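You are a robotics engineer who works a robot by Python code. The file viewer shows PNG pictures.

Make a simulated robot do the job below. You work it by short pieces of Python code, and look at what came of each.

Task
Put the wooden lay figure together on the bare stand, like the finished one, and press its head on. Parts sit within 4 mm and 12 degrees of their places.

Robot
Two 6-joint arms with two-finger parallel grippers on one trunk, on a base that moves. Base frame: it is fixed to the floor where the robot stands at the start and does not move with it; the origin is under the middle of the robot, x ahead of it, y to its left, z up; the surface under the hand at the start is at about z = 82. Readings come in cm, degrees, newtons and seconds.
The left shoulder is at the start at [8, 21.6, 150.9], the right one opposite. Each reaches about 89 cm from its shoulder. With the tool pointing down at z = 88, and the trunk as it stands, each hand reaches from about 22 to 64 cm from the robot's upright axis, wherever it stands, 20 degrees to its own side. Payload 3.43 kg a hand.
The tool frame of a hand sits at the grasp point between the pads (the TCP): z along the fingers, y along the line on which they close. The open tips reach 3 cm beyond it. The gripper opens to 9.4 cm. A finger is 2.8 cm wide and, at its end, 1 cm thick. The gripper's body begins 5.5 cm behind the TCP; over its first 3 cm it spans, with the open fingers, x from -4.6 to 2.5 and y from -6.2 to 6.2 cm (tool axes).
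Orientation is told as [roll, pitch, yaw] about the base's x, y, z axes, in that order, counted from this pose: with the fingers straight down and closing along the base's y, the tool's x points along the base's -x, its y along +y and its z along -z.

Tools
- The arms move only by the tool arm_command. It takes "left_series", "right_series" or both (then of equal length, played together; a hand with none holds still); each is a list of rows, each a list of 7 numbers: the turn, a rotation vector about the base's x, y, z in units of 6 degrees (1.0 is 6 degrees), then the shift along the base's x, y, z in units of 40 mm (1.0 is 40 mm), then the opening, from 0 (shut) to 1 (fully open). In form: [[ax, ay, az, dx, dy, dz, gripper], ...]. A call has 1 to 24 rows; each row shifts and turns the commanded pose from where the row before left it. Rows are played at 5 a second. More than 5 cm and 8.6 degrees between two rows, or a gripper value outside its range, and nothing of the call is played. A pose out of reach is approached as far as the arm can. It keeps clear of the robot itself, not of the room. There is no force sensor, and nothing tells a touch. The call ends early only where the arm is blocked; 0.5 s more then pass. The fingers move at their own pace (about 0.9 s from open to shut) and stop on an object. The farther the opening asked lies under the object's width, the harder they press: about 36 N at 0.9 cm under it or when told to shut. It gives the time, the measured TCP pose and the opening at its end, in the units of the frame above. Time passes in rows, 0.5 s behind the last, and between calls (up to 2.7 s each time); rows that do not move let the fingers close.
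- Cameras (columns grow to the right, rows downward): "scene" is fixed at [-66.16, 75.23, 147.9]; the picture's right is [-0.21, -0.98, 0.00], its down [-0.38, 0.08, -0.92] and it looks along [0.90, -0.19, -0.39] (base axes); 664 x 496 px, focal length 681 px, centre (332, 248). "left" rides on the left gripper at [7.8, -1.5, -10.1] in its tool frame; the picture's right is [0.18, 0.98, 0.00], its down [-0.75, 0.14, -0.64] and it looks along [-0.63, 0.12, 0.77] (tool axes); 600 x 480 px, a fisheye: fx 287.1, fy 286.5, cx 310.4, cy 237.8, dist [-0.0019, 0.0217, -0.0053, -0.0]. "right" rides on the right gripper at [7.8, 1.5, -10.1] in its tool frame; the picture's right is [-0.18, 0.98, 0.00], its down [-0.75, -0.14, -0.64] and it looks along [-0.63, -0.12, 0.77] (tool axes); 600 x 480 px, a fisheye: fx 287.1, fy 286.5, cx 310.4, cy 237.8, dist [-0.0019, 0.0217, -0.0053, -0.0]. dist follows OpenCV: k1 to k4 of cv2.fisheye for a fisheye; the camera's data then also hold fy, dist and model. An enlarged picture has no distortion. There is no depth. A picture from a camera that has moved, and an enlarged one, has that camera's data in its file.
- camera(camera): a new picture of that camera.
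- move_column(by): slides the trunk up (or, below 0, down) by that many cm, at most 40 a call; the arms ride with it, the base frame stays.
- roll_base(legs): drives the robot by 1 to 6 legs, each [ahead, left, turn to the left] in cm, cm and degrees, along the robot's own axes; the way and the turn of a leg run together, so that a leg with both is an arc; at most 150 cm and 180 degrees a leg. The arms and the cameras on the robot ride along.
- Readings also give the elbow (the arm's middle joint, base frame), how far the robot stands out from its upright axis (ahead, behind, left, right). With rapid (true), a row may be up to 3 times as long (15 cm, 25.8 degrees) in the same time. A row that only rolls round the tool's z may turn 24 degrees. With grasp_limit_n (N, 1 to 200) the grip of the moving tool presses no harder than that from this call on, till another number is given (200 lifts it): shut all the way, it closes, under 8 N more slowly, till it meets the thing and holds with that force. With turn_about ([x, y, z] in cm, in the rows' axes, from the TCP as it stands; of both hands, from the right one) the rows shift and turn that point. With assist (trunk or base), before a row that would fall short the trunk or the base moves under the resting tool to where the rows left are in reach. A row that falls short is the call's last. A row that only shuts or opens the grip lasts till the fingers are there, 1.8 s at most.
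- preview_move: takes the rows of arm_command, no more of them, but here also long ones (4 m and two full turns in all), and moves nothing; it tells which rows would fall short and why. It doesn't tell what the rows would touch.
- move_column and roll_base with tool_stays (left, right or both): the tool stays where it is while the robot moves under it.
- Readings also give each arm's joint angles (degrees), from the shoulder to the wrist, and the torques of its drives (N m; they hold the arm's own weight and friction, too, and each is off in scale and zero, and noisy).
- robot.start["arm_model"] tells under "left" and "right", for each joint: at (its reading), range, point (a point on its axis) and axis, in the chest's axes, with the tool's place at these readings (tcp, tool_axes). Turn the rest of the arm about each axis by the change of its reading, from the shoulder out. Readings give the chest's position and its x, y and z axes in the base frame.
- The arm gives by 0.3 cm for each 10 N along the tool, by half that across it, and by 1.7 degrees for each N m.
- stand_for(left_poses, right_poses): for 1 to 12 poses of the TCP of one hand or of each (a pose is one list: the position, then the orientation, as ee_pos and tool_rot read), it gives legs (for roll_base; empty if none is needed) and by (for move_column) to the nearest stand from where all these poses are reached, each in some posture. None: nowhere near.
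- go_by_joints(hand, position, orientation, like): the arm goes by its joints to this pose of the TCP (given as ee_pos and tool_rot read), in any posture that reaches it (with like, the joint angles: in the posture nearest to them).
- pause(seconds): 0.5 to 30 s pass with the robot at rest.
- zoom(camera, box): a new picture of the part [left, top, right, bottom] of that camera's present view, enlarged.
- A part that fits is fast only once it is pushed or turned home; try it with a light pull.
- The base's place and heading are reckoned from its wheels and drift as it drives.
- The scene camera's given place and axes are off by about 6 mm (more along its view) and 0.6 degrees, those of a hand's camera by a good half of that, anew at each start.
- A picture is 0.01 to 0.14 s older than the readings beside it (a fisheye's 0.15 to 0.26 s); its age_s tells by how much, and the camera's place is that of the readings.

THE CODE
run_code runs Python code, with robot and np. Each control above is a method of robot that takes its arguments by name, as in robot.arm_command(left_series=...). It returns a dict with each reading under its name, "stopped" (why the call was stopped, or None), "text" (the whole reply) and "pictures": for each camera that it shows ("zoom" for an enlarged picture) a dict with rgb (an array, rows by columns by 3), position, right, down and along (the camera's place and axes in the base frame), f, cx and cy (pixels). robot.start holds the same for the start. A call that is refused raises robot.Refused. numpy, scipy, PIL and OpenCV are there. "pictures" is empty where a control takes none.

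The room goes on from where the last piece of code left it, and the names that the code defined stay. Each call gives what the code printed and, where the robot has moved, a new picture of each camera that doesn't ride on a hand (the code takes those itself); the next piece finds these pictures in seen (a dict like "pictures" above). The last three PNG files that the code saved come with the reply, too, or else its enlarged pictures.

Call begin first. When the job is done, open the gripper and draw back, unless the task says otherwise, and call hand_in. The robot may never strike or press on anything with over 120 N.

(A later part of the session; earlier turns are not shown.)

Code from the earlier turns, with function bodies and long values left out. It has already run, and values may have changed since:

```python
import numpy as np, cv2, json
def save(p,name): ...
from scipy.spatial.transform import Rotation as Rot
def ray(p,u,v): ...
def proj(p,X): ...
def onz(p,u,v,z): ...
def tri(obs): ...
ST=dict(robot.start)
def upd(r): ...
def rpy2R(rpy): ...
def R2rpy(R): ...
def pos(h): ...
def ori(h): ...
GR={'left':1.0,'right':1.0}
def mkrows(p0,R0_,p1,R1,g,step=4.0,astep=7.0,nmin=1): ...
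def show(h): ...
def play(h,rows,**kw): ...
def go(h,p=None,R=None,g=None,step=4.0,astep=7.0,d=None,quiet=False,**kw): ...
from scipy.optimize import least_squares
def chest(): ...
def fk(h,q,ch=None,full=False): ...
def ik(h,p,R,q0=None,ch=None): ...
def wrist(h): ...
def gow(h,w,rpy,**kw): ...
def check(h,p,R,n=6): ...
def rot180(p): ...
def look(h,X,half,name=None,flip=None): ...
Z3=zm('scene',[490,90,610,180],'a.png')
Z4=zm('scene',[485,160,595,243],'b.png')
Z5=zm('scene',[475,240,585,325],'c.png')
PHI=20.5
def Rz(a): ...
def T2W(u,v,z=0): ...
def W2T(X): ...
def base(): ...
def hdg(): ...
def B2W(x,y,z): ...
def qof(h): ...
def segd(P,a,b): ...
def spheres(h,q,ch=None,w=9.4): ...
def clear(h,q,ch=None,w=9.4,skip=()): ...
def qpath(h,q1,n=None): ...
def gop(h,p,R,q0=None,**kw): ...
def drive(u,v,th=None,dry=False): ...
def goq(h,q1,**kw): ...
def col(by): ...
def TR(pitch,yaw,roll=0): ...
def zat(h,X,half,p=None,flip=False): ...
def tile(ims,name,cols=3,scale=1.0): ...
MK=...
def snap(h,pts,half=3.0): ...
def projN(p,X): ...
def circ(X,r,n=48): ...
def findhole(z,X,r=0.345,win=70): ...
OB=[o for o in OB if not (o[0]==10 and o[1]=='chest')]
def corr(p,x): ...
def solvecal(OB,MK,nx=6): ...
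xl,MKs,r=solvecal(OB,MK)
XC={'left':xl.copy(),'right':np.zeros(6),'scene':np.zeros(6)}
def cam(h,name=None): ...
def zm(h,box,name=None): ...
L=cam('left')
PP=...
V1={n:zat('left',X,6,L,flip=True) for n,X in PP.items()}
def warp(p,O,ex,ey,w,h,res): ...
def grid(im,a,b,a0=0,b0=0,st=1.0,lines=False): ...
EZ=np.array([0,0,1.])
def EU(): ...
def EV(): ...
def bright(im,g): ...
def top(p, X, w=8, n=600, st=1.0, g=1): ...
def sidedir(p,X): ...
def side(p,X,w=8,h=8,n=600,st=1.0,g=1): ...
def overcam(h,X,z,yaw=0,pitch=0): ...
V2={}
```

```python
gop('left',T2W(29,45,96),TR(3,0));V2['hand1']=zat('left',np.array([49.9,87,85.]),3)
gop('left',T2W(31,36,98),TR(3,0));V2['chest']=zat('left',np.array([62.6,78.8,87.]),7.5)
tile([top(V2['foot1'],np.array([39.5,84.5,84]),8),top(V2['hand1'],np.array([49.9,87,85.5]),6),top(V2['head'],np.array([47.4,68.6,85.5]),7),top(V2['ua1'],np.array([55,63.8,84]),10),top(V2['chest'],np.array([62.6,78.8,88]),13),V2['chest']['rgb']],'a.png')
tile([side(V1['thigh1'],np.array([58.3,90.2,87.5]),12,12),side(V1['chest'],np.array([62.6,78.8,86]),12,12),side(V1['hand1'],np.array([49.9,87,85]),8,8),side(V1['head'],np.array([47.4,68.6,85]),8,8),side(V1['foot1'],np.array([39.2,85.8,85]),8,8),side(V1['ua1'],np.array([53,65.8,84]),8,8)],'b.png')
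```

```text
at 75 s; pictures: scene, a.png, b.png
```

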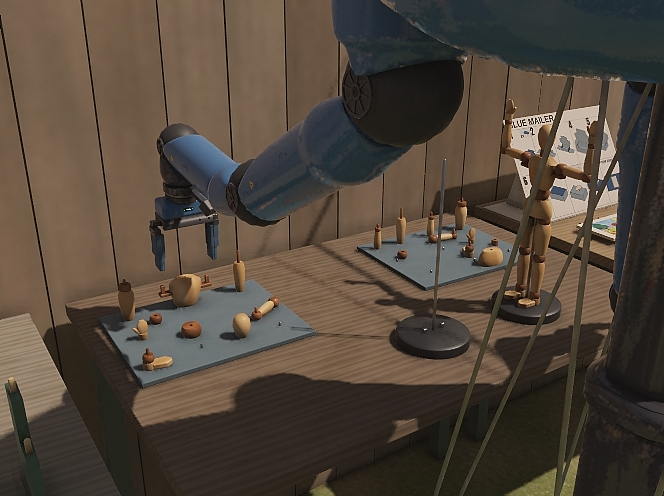

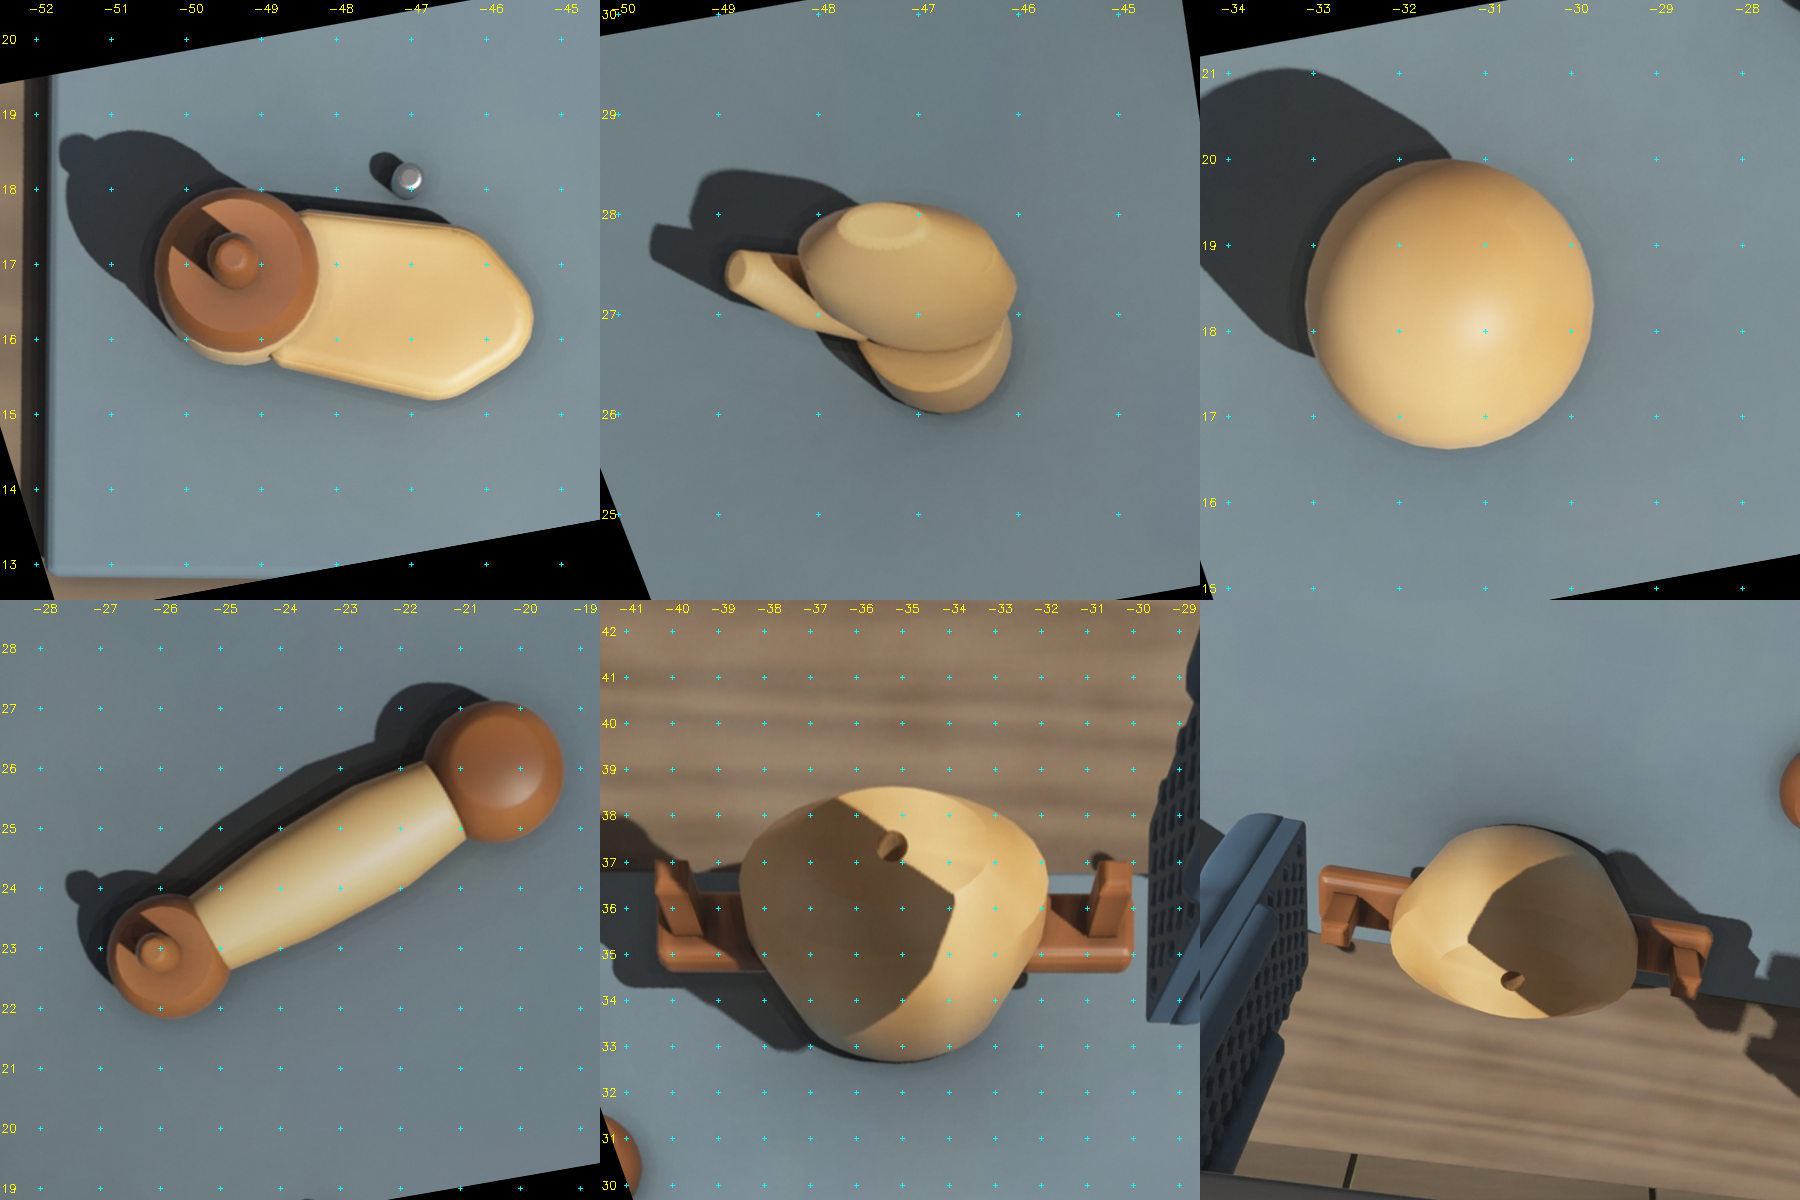

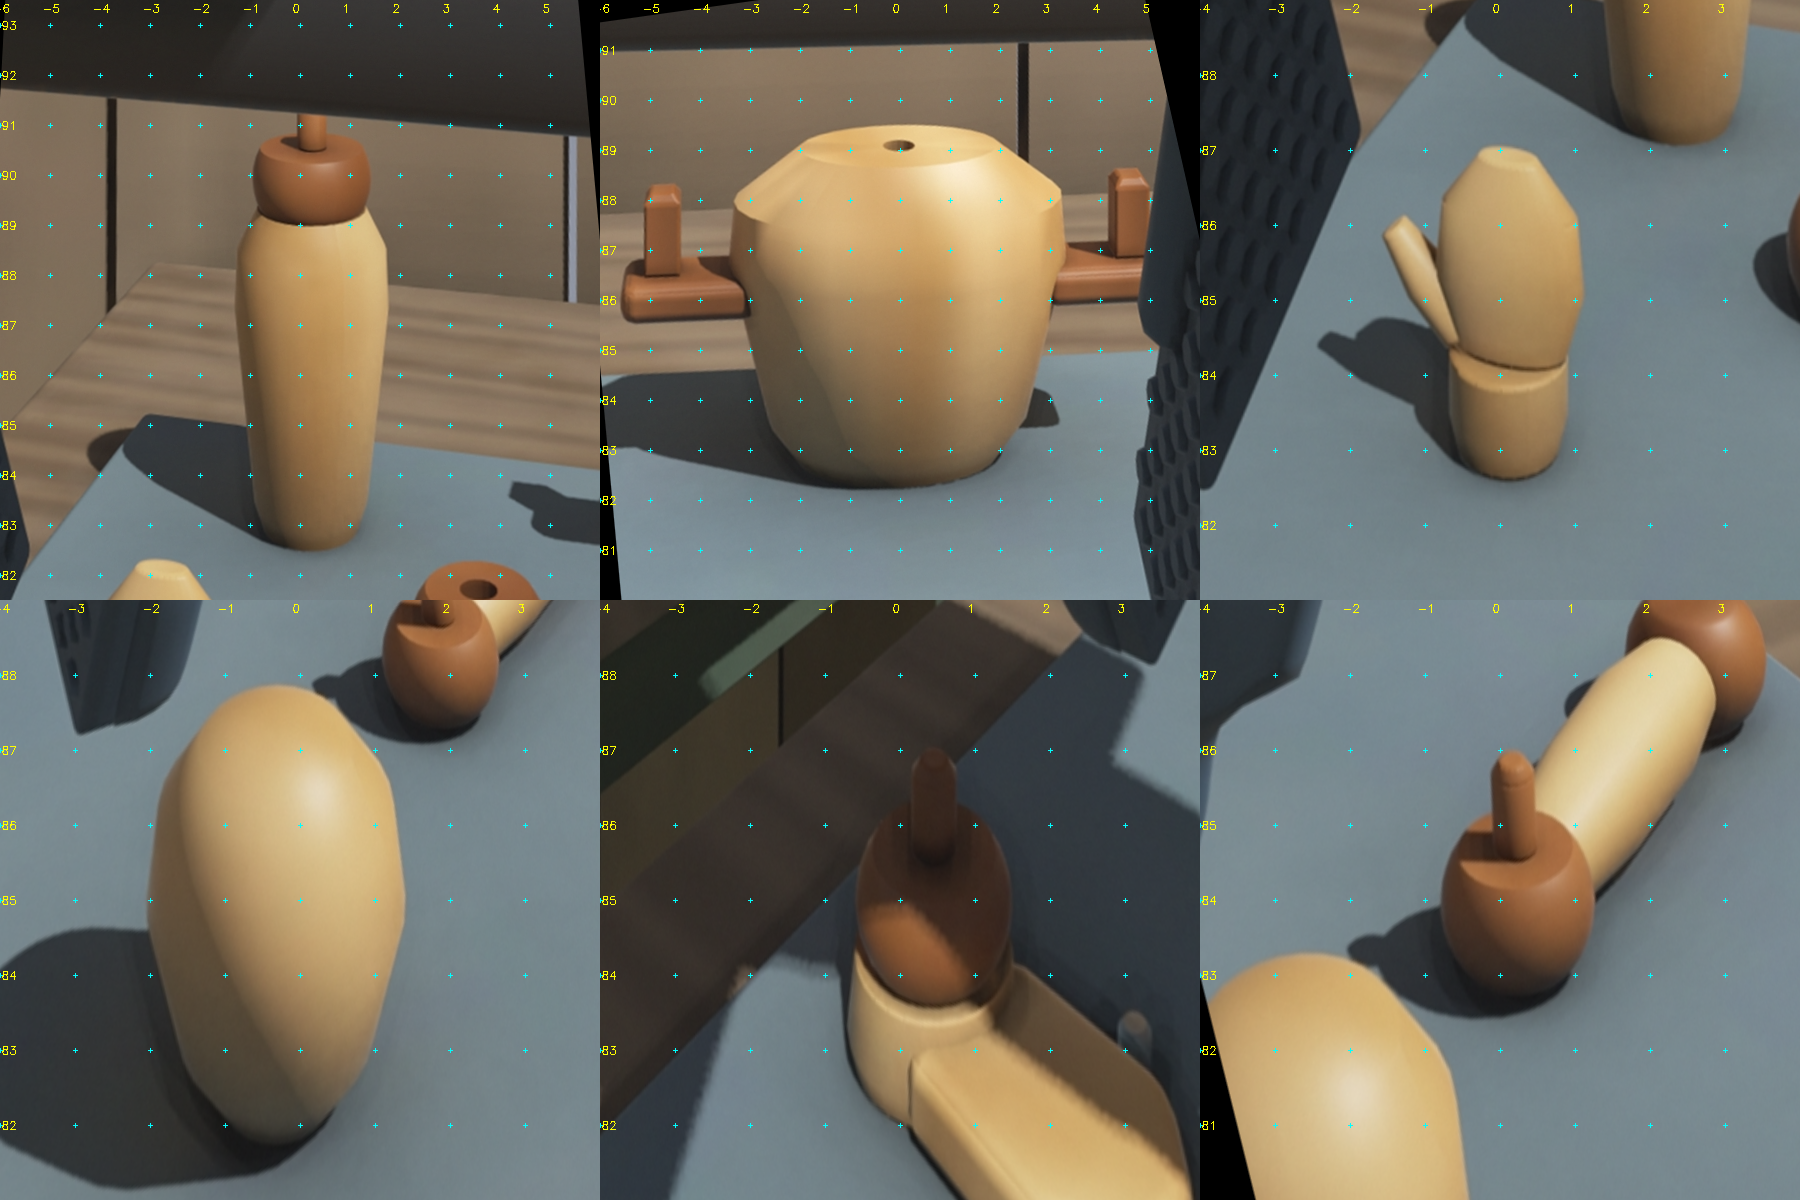

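```python
gop('left',T2W(14,40,100),TR(30,0),[5,10,0,100,0,-90,0])
col(14)
q,e=ik('left',T2W(6,14,108),TR(62,-80),[30,10,0,100,50,-90,-60]);print(q,e,goq('left',q,dry=True))
```

```text
chest z 150.81
clearance (9.7, 'rod/finger')
[ -6.3    0.92   0.   101.05  58.95 -81.72 -71.66] 3.568410399768352e-14 (9.7, 'rod/finger')
at 79 s; pictures: scene
```

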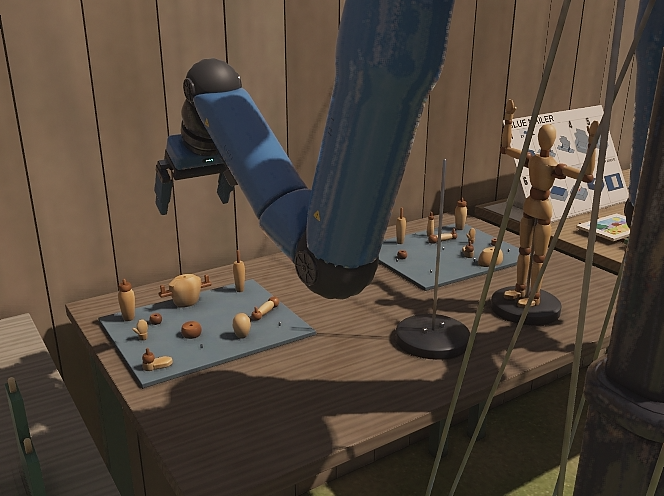

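```python
gop('left',T2W(6,14,110),TR(62,-90),[-6,1,0,100,59,-80,-70]);show('left')
L3=cam('left')
F={}
for n,(u,v,z,hf) in dict(all=(0,-26,106,24),up=(0,-26,115,14),legs=(0,-26,94,13),hn=(-11,-25,118,6),hf=(11,-26,118,6)).items():
    F[n]=zat('left',T2W(u,v,z),hf,L3,flip=True)
tile(list(F.values()),'a.png')
```

```text
left [ 41.49  48.6  110.  ] [ -0.6 -61.9 -69.4] w 9.39 j [-5.2, 6.2, 0.0, 98.6, 61.8, -92.9, -74.5] t 82.5
at 82 s; pictures: scene, a.png
```

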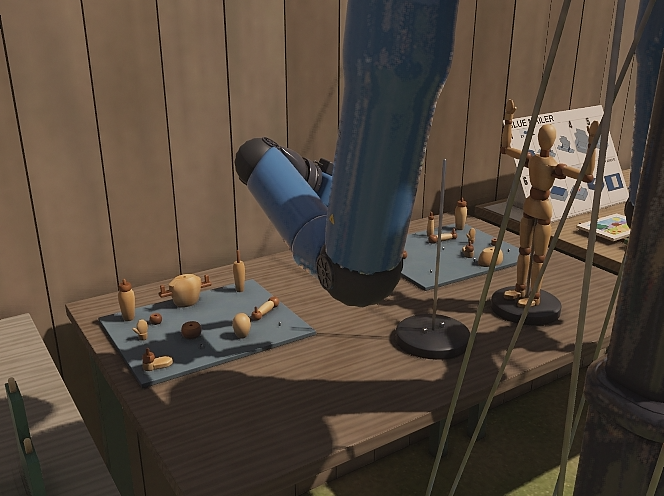

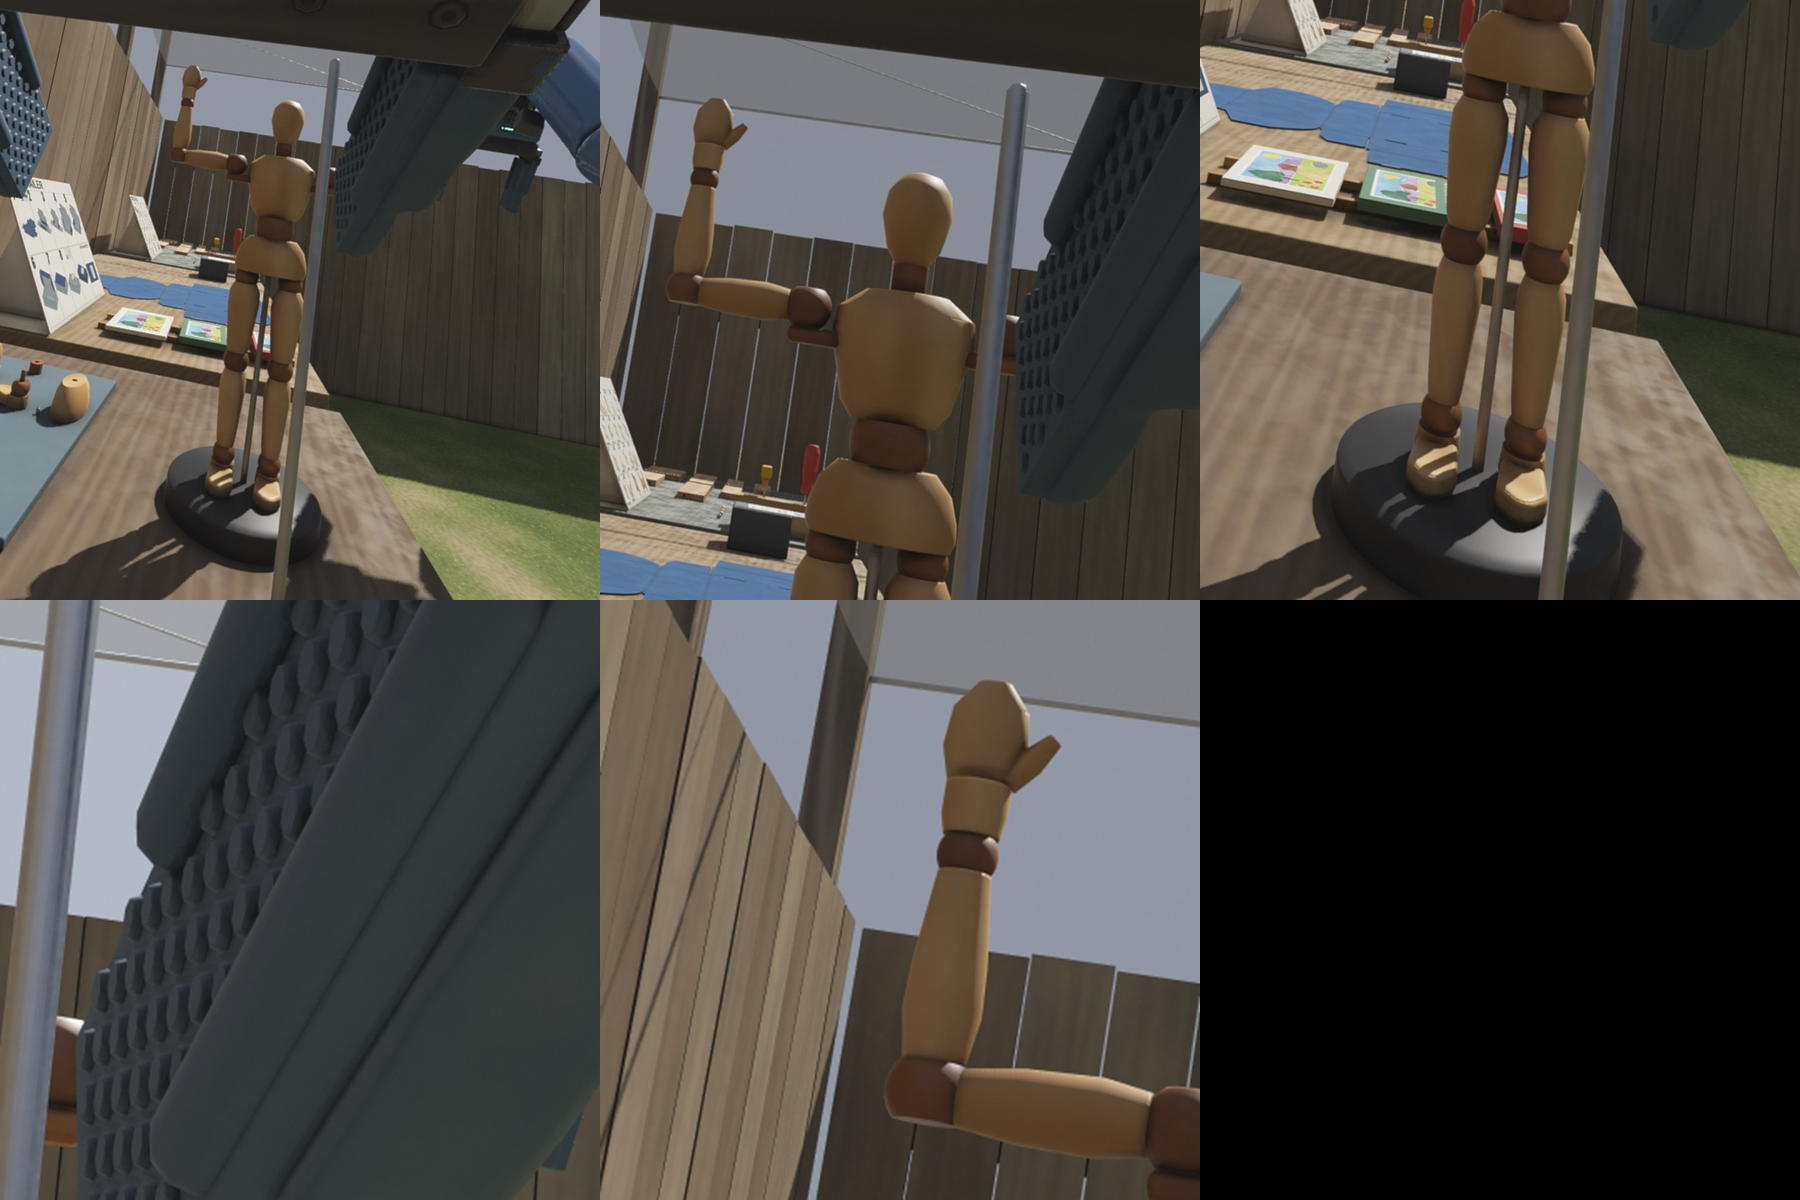

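```python
gop('left',T2W(-3,13,110),TR(62,-102));
L4=cam('left')
F2={}
for n,(u,v,z,hf) in dict(up=(0,-26,115,14),hn=(-11,-25,117,7),ch=(0,-26,110,7),hd=(0,-26,116,6),pel=(0,-26,102,6),ft=(0,-25,86,8)).items():
    F2[n]=zat('left',T2W(u,v,z),hf,L4,flip=True)
tile(list(F2.values()),'a.png')
gop('left',T2W(0,13,100),TR(25,-90));
L5=cam('left');B1=zat('left',T2W(0,0,84),8,L5,flip=True);B2=zat('left',T2W(0,-26,84),8,L5,flip=True)
tile([top(B1,T2W(0,0,83.8),16),top(B2,T2W(0,-26,83.8),16)],'b.png')
```

```text
at 85 s; pictures: scene, a.png, b.png
```

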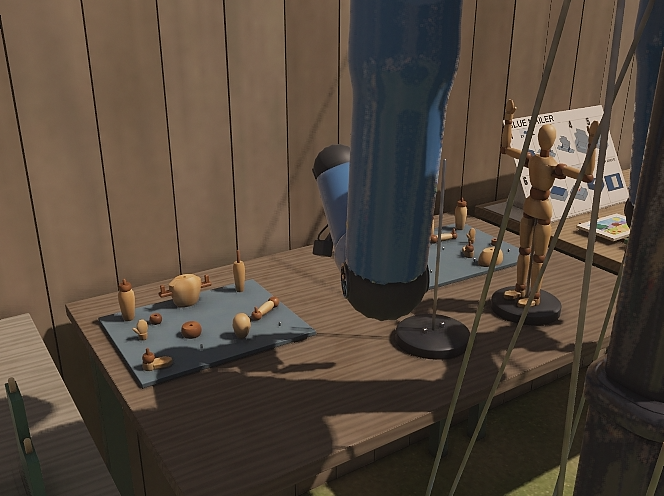

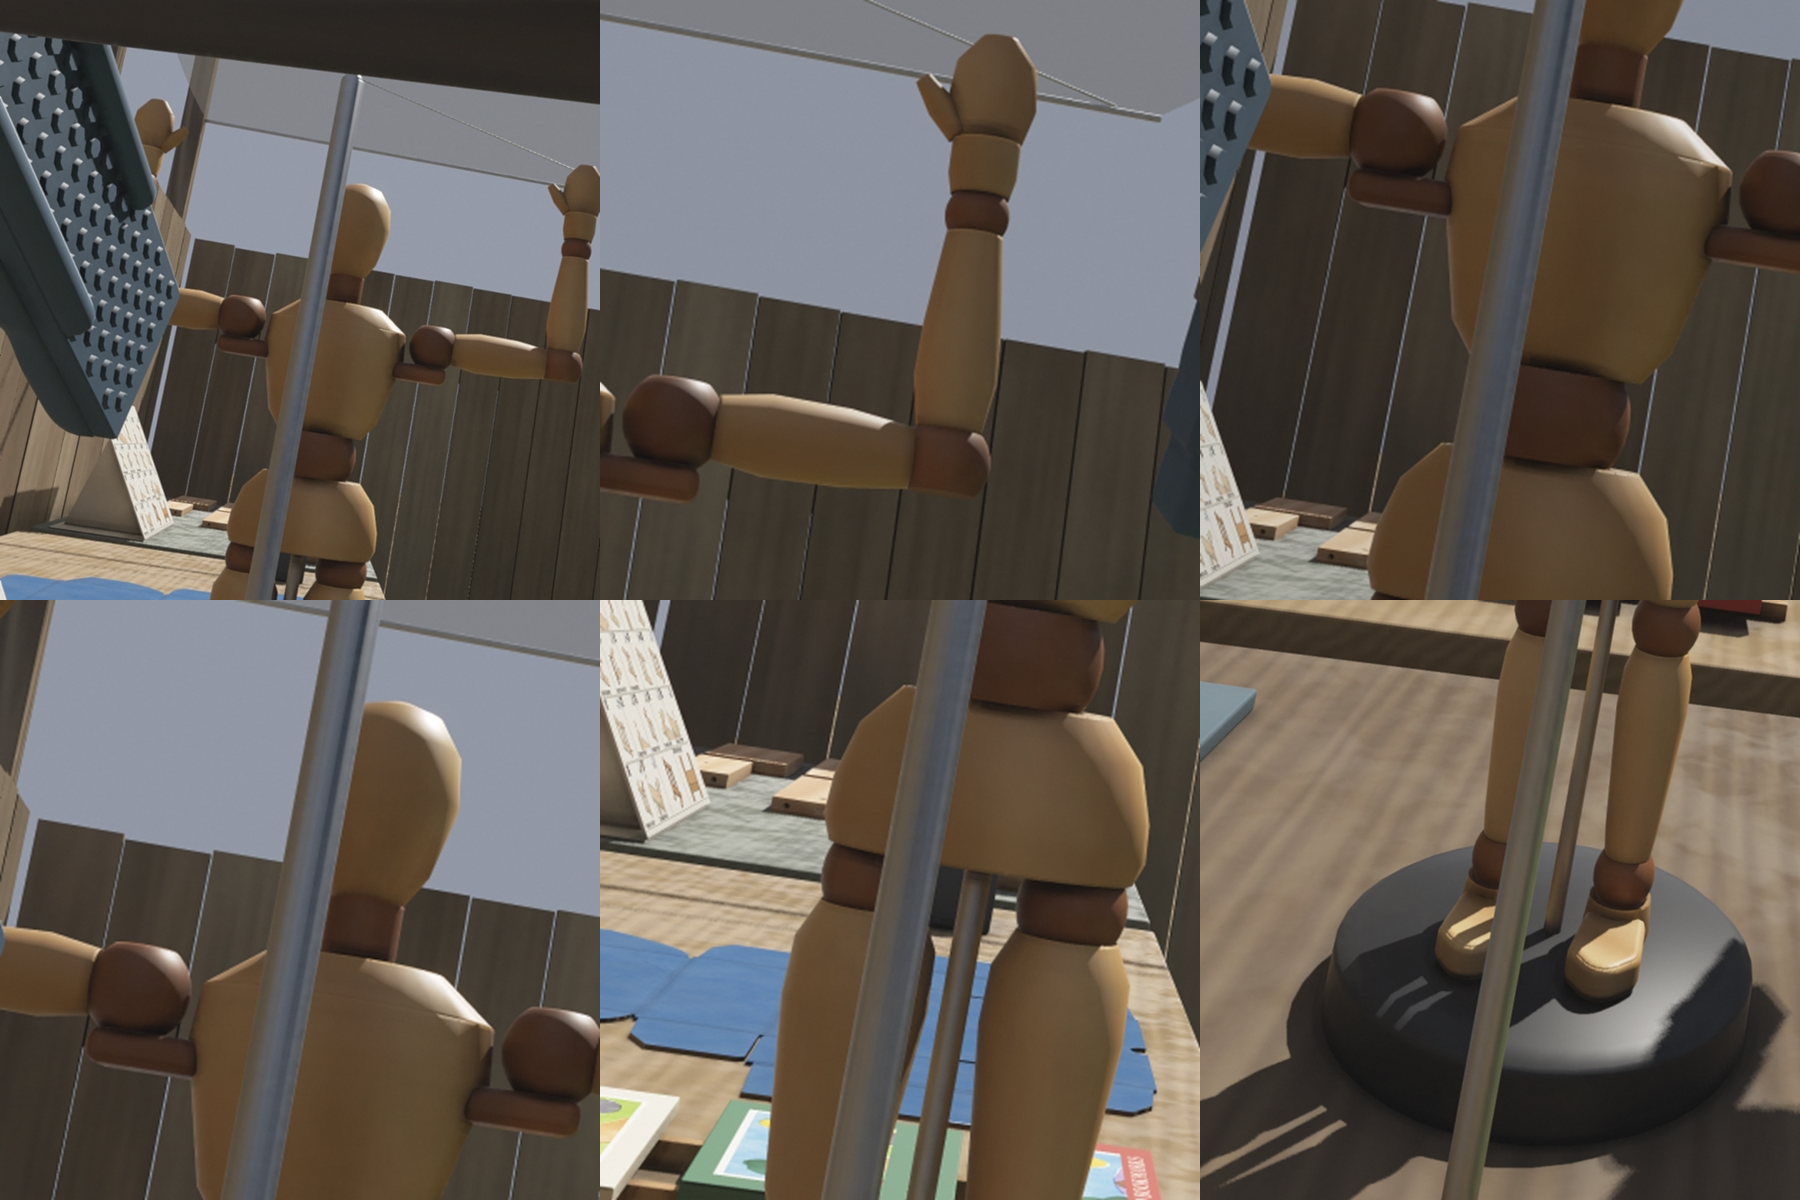

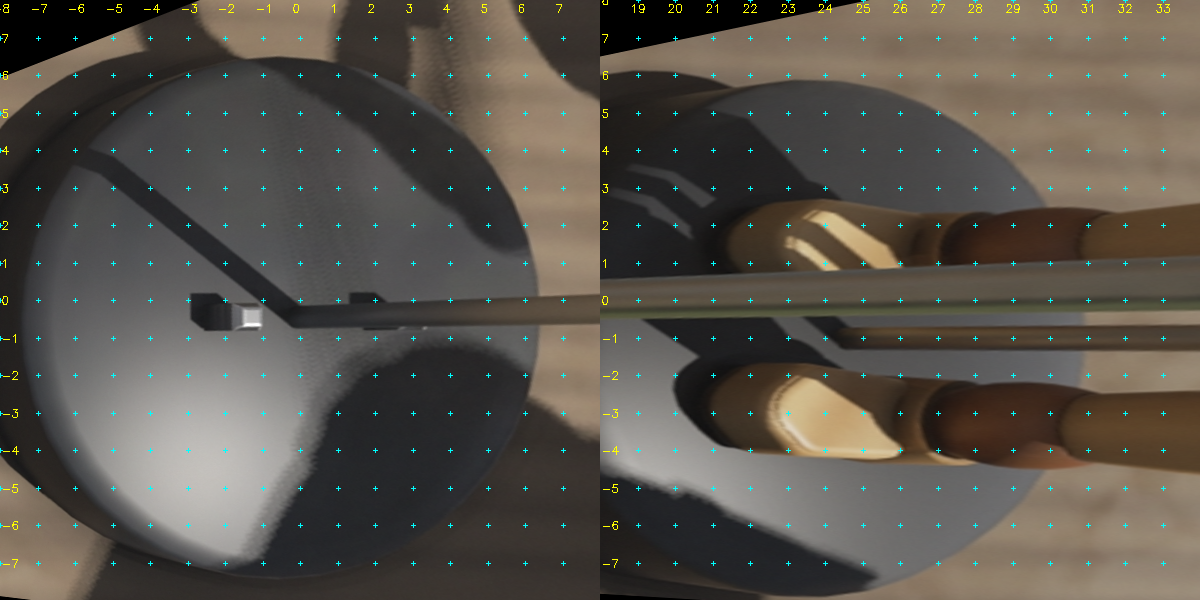

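```python
pts={'shF':[(Z3,203,373),(F['up'],210,309),(F2['ch'],199,131)],
'shN':[(Z3,395,437),(F2['hn'],71,419),(F2['up'],431,346)],
'elF':[(Z3,84,331),(F['hf'],325,490),(F['up'],85,288)],
'elN':[(Z4,616,108),(F2['hn'],348,460)],
'wrF':[(Z3,102,176),(F['hf'],367,253)],
'wrN':[(Z3,565,308),(F2['hn'],377,213)],
'tipF':[(Z3,112,54),(F['hf'],395,81)],'tipN':[(Z3,582,169),(F2['hn'],398,35)],
'thF':[(Z3,142,98),(F['hf'],456,140)],'thN':[(Z3,542,203),(F2['hn'],325,77)],
'head':[(Z3,322,190),(F['up'],321,173)],'neck':[(Z3,303,349),(F['up'],310,278)],
'kneeF':[(Z5,302,64),(F['legs'],264,245)],'kneeN':[(Z5,388,109),(F['legs'],346,265)],
'ankF':[(Z5,276,272),(F['legs'],241,416)],'ankN':[(Z5,359,322),(F['legs'],325,440)]}
FG={}
for n,o in pts.items():
    X,e=tri(o);FG[n]=W2T(X);print(n,FG[n],e)
def ang(a,b): d=FG[b]-FG[a];return round(np.degrees(np.arctan2(d[1],d[0])),1),round(np.hypot(d[0],d[1]),2)
print('shoulders',ang('shN','shF'),'knees',ang('kneeN','kneeF'),'far arm',ang('shF','elF'),ang('shF','wrF'),'near arm',ang('elN','shN'),ang('wrN','shN'),'thumbs',ang('thF','tipF'),ang('tipN','thN'))
X=T2W(-0.9,-24.7,103)
def planeview(p,X,e,w,h,n=900,st=1.0,g=1):
    im,a,b=warp(p,X,e,EZ,w,h,h/n);return grid(bright(im,g),a,b,0,X[2],st)
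tile([planeview(F['legs'],T2W(-0.9,-24.7,93),-EU(),12,22,1000,g=1.3),planeview(F['up'],T2W(-0.9+4,-24.7,112),-EU(),20,24,1000,g=1.3)],'a.png')
```

```text
shF [  3.12 -24.15 113.06] [0.201, 0.135, 0.071]
shN [ -6.04 -23.41 113.02] [0.142, 0.079, 0.067]
elF [  9.43 -24.66 113.2 ] [0.293, 0.164, 0.13]
elN [-12.36 -22.77 113.03] [0.102, 0.102]
wrF [  9.31 -24.67 118.87] [0.226, 0.226]
wrN [-12.3  -22.8  118.78] [0.1, 0.1]
tipF [  9.31 -24.59 123.19] [0.171, 0.171]
tipN [-12.23 -22.74 123.11] [0.054, 0.054]
thF [  7.64 -24.53 121.91] [0.174, 0.174]
thN [-10.73 -23.   121.8 ] [0.127, 0.127]
head [ -1.39 -23.79 120.44] [0.201, 0.201]
neck [ -1.47 -23.7  115.09] [0.274, 0.274]
kneeF [  0.73 -24.14  94.24] [0.216, 0.216]
kneeN [ -3.45 -23.81  94.14] [0.205, 0.205]
ankF [  0.81 -24.21  86.18] [0.224, 0.224]
ankN [ -3.36 -23.88  86.06] [0.224, 0.224]
shoulders (np.float64(-4.7), np.float64(9.19)) knees (np.float64(-4.5), np.float64(4.19)) far arm (np.float64(-4.6), np.float64(6.33)) (np.float64(-4.8), np.float64(6.21)) near arm (np.float64(-5.8), np.float64(6.35)) (np.float64(-5.5), np.float64(6.29)) thumbs (np.float64(-1.9), np.float64(1.67)) (np.float64(-9.8), np.float64(1.52))
at 85 s; pictures: a.png
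```

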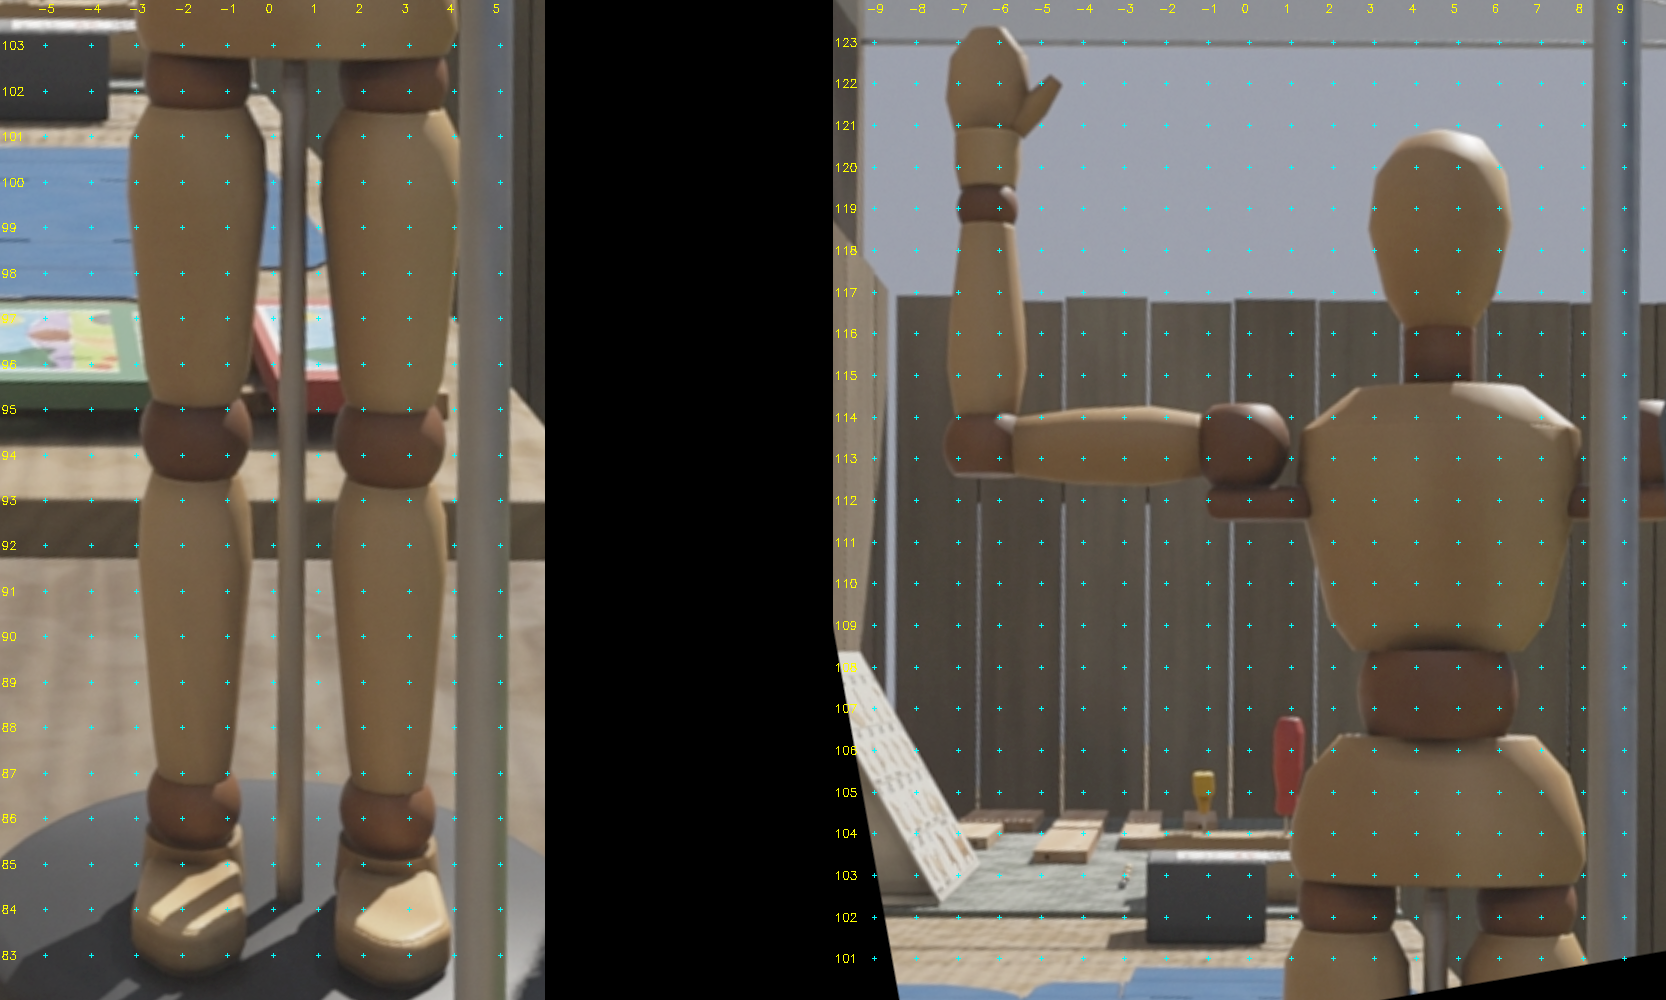

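```python
X,e=tri([(F['up'],417,84),(F2['up'],352,75)]);print('rod top',W2T(X),e)
p,R=pos('left'),ori('left')
ims=[]
for s in (-1,1):
    C=p+R@np.array([0,s*4.7,0.0])
    z=zat('left',C,4.5)
    im,a,b=warp(z,C,R[:,0],-R[:,2],8,10,10/700);ims.append(grid(bright(im,1.6),a,b))
go('left',g=0.0);upd(robot.pause(seconds=1));show('left')
p,R=pos('left'),ori('left')
z=zat('left',p+R[:,2]*1.5,3.5)
im,a,b=warp(z,p+R[:,0]*1.0,R[:,1],-R[:,2],8,10,10/700);ims.append(grid(bright(im,1.6),a,b))
tile(ims,'a.png')
go('left',g=1.0)
```

```text
rod top [ -0.76  -0.16 117.44] [0.05, 0.05]
left [ 36.47  45.37 100.03] [ -0.3 -25.1 -69.6] w 0.0 j [-23.2, 1.1, 0.0, 102.8, 23.0, -93.5, -63.5] t 86.5
left [ 36.46  45.38 100.03] [ -0.3 -25.1 -69.6] w 0.0 j [-23.2, 1.1, 0.0, 102.8, 23.0, -93.5, -63.5] t 87.5
left [ 36.5   45.37 100.01] [  0.2 -25.2 -69.7] w 9.39 j [-23.2, 0.9, 0.0, 102.9, 23.1, -93.0, -63.6] t 88.7
at 89 s; pictures: scene, a.png
```

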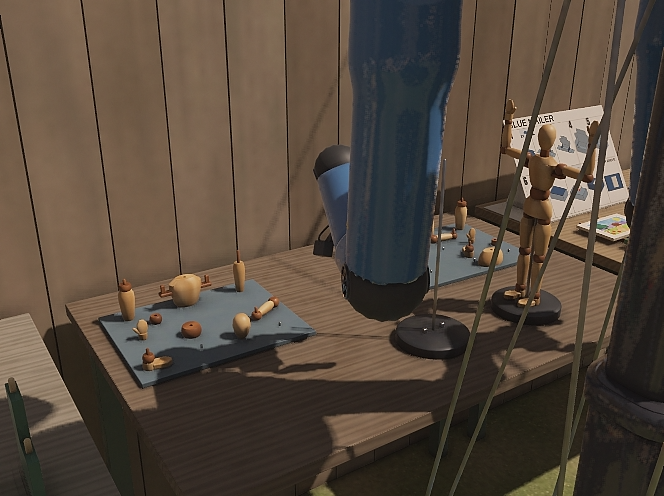

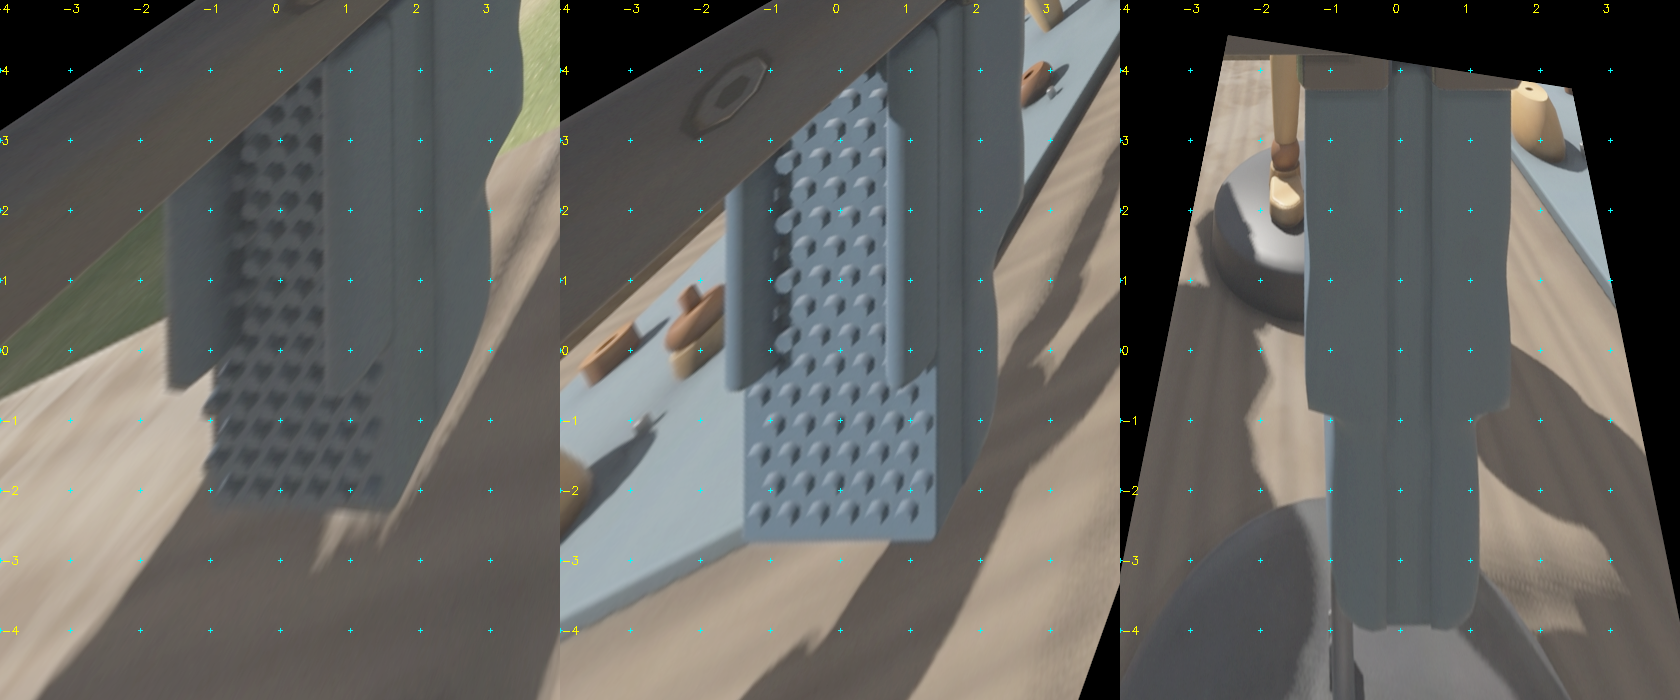

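```python
def rel(h,d=(0,0,0),rv=(0,0,0),n=1,g=None,**kw):
    if g is not None: GR[h]=g
    row=list(map(float,list(np.array(rv)/n/6)+list(np.array(d)/n/4)+[GR[h]]))
    return play(h,[row]*n,**kw)
box=None
def pinzoom():
    global box
    if box is None:
        c=proj(cam('left'),T2W(-0.5,2.1,84.6));box=[c[0]-45,c[1]-45,c[0]+45,c[1]+45]
    return zm('left',box)
z0=pinzoom();g0=cv2.cvtColor(z0['rgb'],cv2.COLOR_RGB2GRAY).astype(np.float32)
tpl=g0[230:370,230:370];dep=(T2W(-0.5,2.1,84.6)-z0['position'])@z0['along']
def shift():
    z=pinzoom();g=cv2.cvtColor(z['rgb'],cv2.COLOR_RGB2GRAY).astype(np.float32)
    m=cv2.matchTemplate(g,tpl,cv2.TM_CCOEFF_NORMED);j,i=np.unravel_index(m.argmax(),m.shape)
    di=0.5*(m[j,i-1]-m[j,i+1])/(m[j,i-1]-2*m[j,i]+m[j,i+1]);dj=0.5*(m[j-1,i]-m[j+1,i])/(m[j-1,i]-2*m[j,i]+m[j+1,i])
    return np.array([i+di-230,j+dj-230])*dep/z['f']*10
for d in [(0,0,0),(0,0,0),(0,0,0),(.1,0,0),(.1,0,0),(-.1,0,0),(-.1,0,0),(.05,0,0),(-.05,0,0),(0,.1,0),(0,-.1,0),(0,0,.1),(0,0,-.1),(0,0,2),(0,0,-2),(3,0,0),(-3,0,0)]:
    rel('left',Rz(PHI)@np.array(d));print(d,W2T(pos('left')),ST['left_tool_rot'],shift() if d not in((0,0,2),(3,0,0)) else '')
save(z0,'a.png')
```

```text
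(0, 0, 0) [  0.01  12.88 100.  ] [0.2, -25.2, -69.7] [-0.02 -0.02]
(0, 0, 0) [  0.01  12.88 100.01] [0.2, -25.2, -69.7] [-0.02 -0.03]
(0, 0, 0) [  0.01  12.88 100.01] [0.2, -25.2, -69.7] [-0.02 -0.02]
(0.1, 0, 0) [ 0.01 12.96 99.97] [0.2, -25.2, -69.7] [0.   0.01]
(0.1, 0, 0) [  0.21  12.87 100.01] [0.2, -25.2, -69.7] [-0.81  0.71]
(-0.1, 0, 0) [ 0.14 12.92 99.87] [0.2, -25.2, -69.7] [-1.82  0.18]
(-0.1, 0, 0) [ -0.01  12.99 100.09] [0.2, -25.2, -69.7] [-0.56  0.72]
(0.05, 0, 0) [ 0.05 12.9  99.89] [0.2, -25.2, -69.7] [0.37 0.26]
(-0.05, 0, 0) [ 0.07 12.89 99.89] [0.2, -25.2, -69.7] [0.81 0.98]
(0, 0.1, 0) [-0.02 13.03 99.88] [0.2, -25.2, -69.7] [0.13 1.08]
(0, -0.1, 0) [-0.14 13.12 99.95] [0.2, -25.2, -69.7] [0.26 2.19]
(0, 0, 0.1) [ -0.03  13.03 100.14] [0.2, -25.2, -69.7] [0.27 1.56]
(0, 0, -0.1) [ -0.03  13.03 100.15] [0.2, -25.2, -69.7] [0.21 0.97]
(0, 0, 2) [ -0.07  13.02 102.07] [0.2, -25.2, -69.7] 
(0, 0, -2) [  0.01  12.98 100.01] [0.1, -25.2, -69.7] [0.55 0.03]
(3, 0, 0) [ 3.13 12.88 99.98] [0.0, -25.2, -69.7] 
(-3, 0, 0) [-0.06 13.07 99.94] [-0.1, -25.2, -69.6] [1.96 2.35]
at 97 s; pictures: scene, a.png
```

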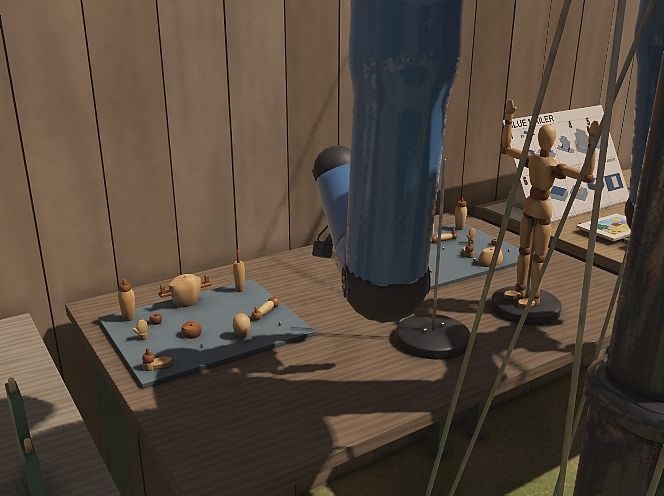

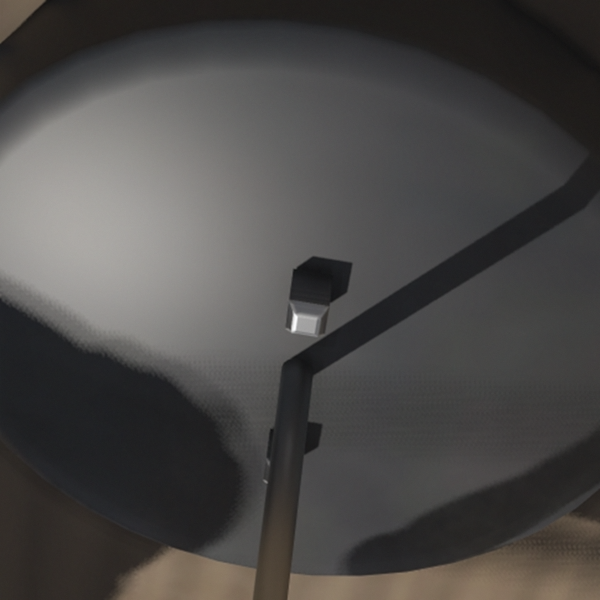

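```python
def wait(s=1.0): return upd(robot.pause(seconds=s))
wait(2);print('start',W2T(pos('left')),shift())
for d in [(.1,0,0),(.1,0,0),(-.1,0,0),(-.1,0,0),(.05,0,0),(-.05,0,0),(0,.1,0),(0,-.1,0),(0,0,.1),(0,0,-.1),(0,0,2),(0,0,-2),(3,0,0),(-3,0,0)]:
    rel('left',Rz(PHI)@np.array(d));o=[]
    for k in range(3):
        wait(0.6)
        if d not in((0,0,2),(3,0,0)): o.append(shift())
    print(d,W2T(pos('left')),ST['left_tool_rot'],*o)
```

```text
start [-0.05 13.06 99.92] [1.54 2.55]
(0.1, 0, 0) [ 0.06 13.04 99.83] [0.0, -25.2, -69.6] [0.61 2.16] [0.62 2.19] [0.59 2.18]
(0.1, 0, 0) [  0.14  12.97 100.01] [-0.1, -25.2, -69.7] [-0.18  1.03] [-0.19  1.03] [-0.19  1.03]
(-0.1, 0, 0) [  0.14  12.97 100.01] [-0.1, -25.2, -69.7] [-0.21  1.02] [-0.21  1.02] [-0.21  1.02]
(-0.1, 0, 0) [ -0.05  13.14 100.07] [-0.2, -25.2, -69.7] [1.77 1.23] [1.71 1.08] [1.75 1.12]
(0.05, 0, 0) [ 0.13 13.07 99.95] [-0.1, -25.2, -69.6] [0.21 1.26] [0.23 1.29] [0.22 1.29]
(-0.05, 0, 0) [ -0.15  12.92 100.09] [-0.1, -25.2, -69.6] [0.8  0.12] [0.83 0.13] [0.84 0.14]
(0, 0.1, 0) [  0.04  13.   100.  ] [0.0, -25.3, -69.7] [0.87 1.31] [0.72 1.44] [0.71 1.43]
(0, -0.1, 0) [  0.1  12.9 100. ] [0.0, -25.3, -69.7] [0.47 0.5 ] [0.5  0.54] [0.47 0.51]
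(0, 0, 0.1) [  0.12  12.89 100.01] [0.0, -25.3, -69.7] [ 0.44 -0.09] [ 0.47 -0.13] [ 0.48 -0.11]
(0, 0, -0.1) [ -0.03  13.13 100.09] [-0.1, -25.2, -69.6] [0.49 1.09] [0.46 1.06] [0.46 1.06]
(0, 0, 2) [ -0.2   12.9  102.16] [-0.1, -25.2, -69.5]
(0, 0, -2) [  0.13  12.87 100.09] [-0.2, -25.3, -69.7] [ 0.49 -0.52] [ 0.48 -0.54] [ 0.39 -0.56]
(3, 0, 0) [  3.3   13.03 100.06] [-0.1, -25.2, -69.5]
(-3, 0, 0) [  0.11  13.04 100.11] [-0.1, -25.2, -69.7] [-0.37  1.1 ] [-0.58  1.08] [-0.62  1.08]
at 132 s; pictures: scene, 327_zoom.png, 329_zoom.png, 331_zoom.png
```

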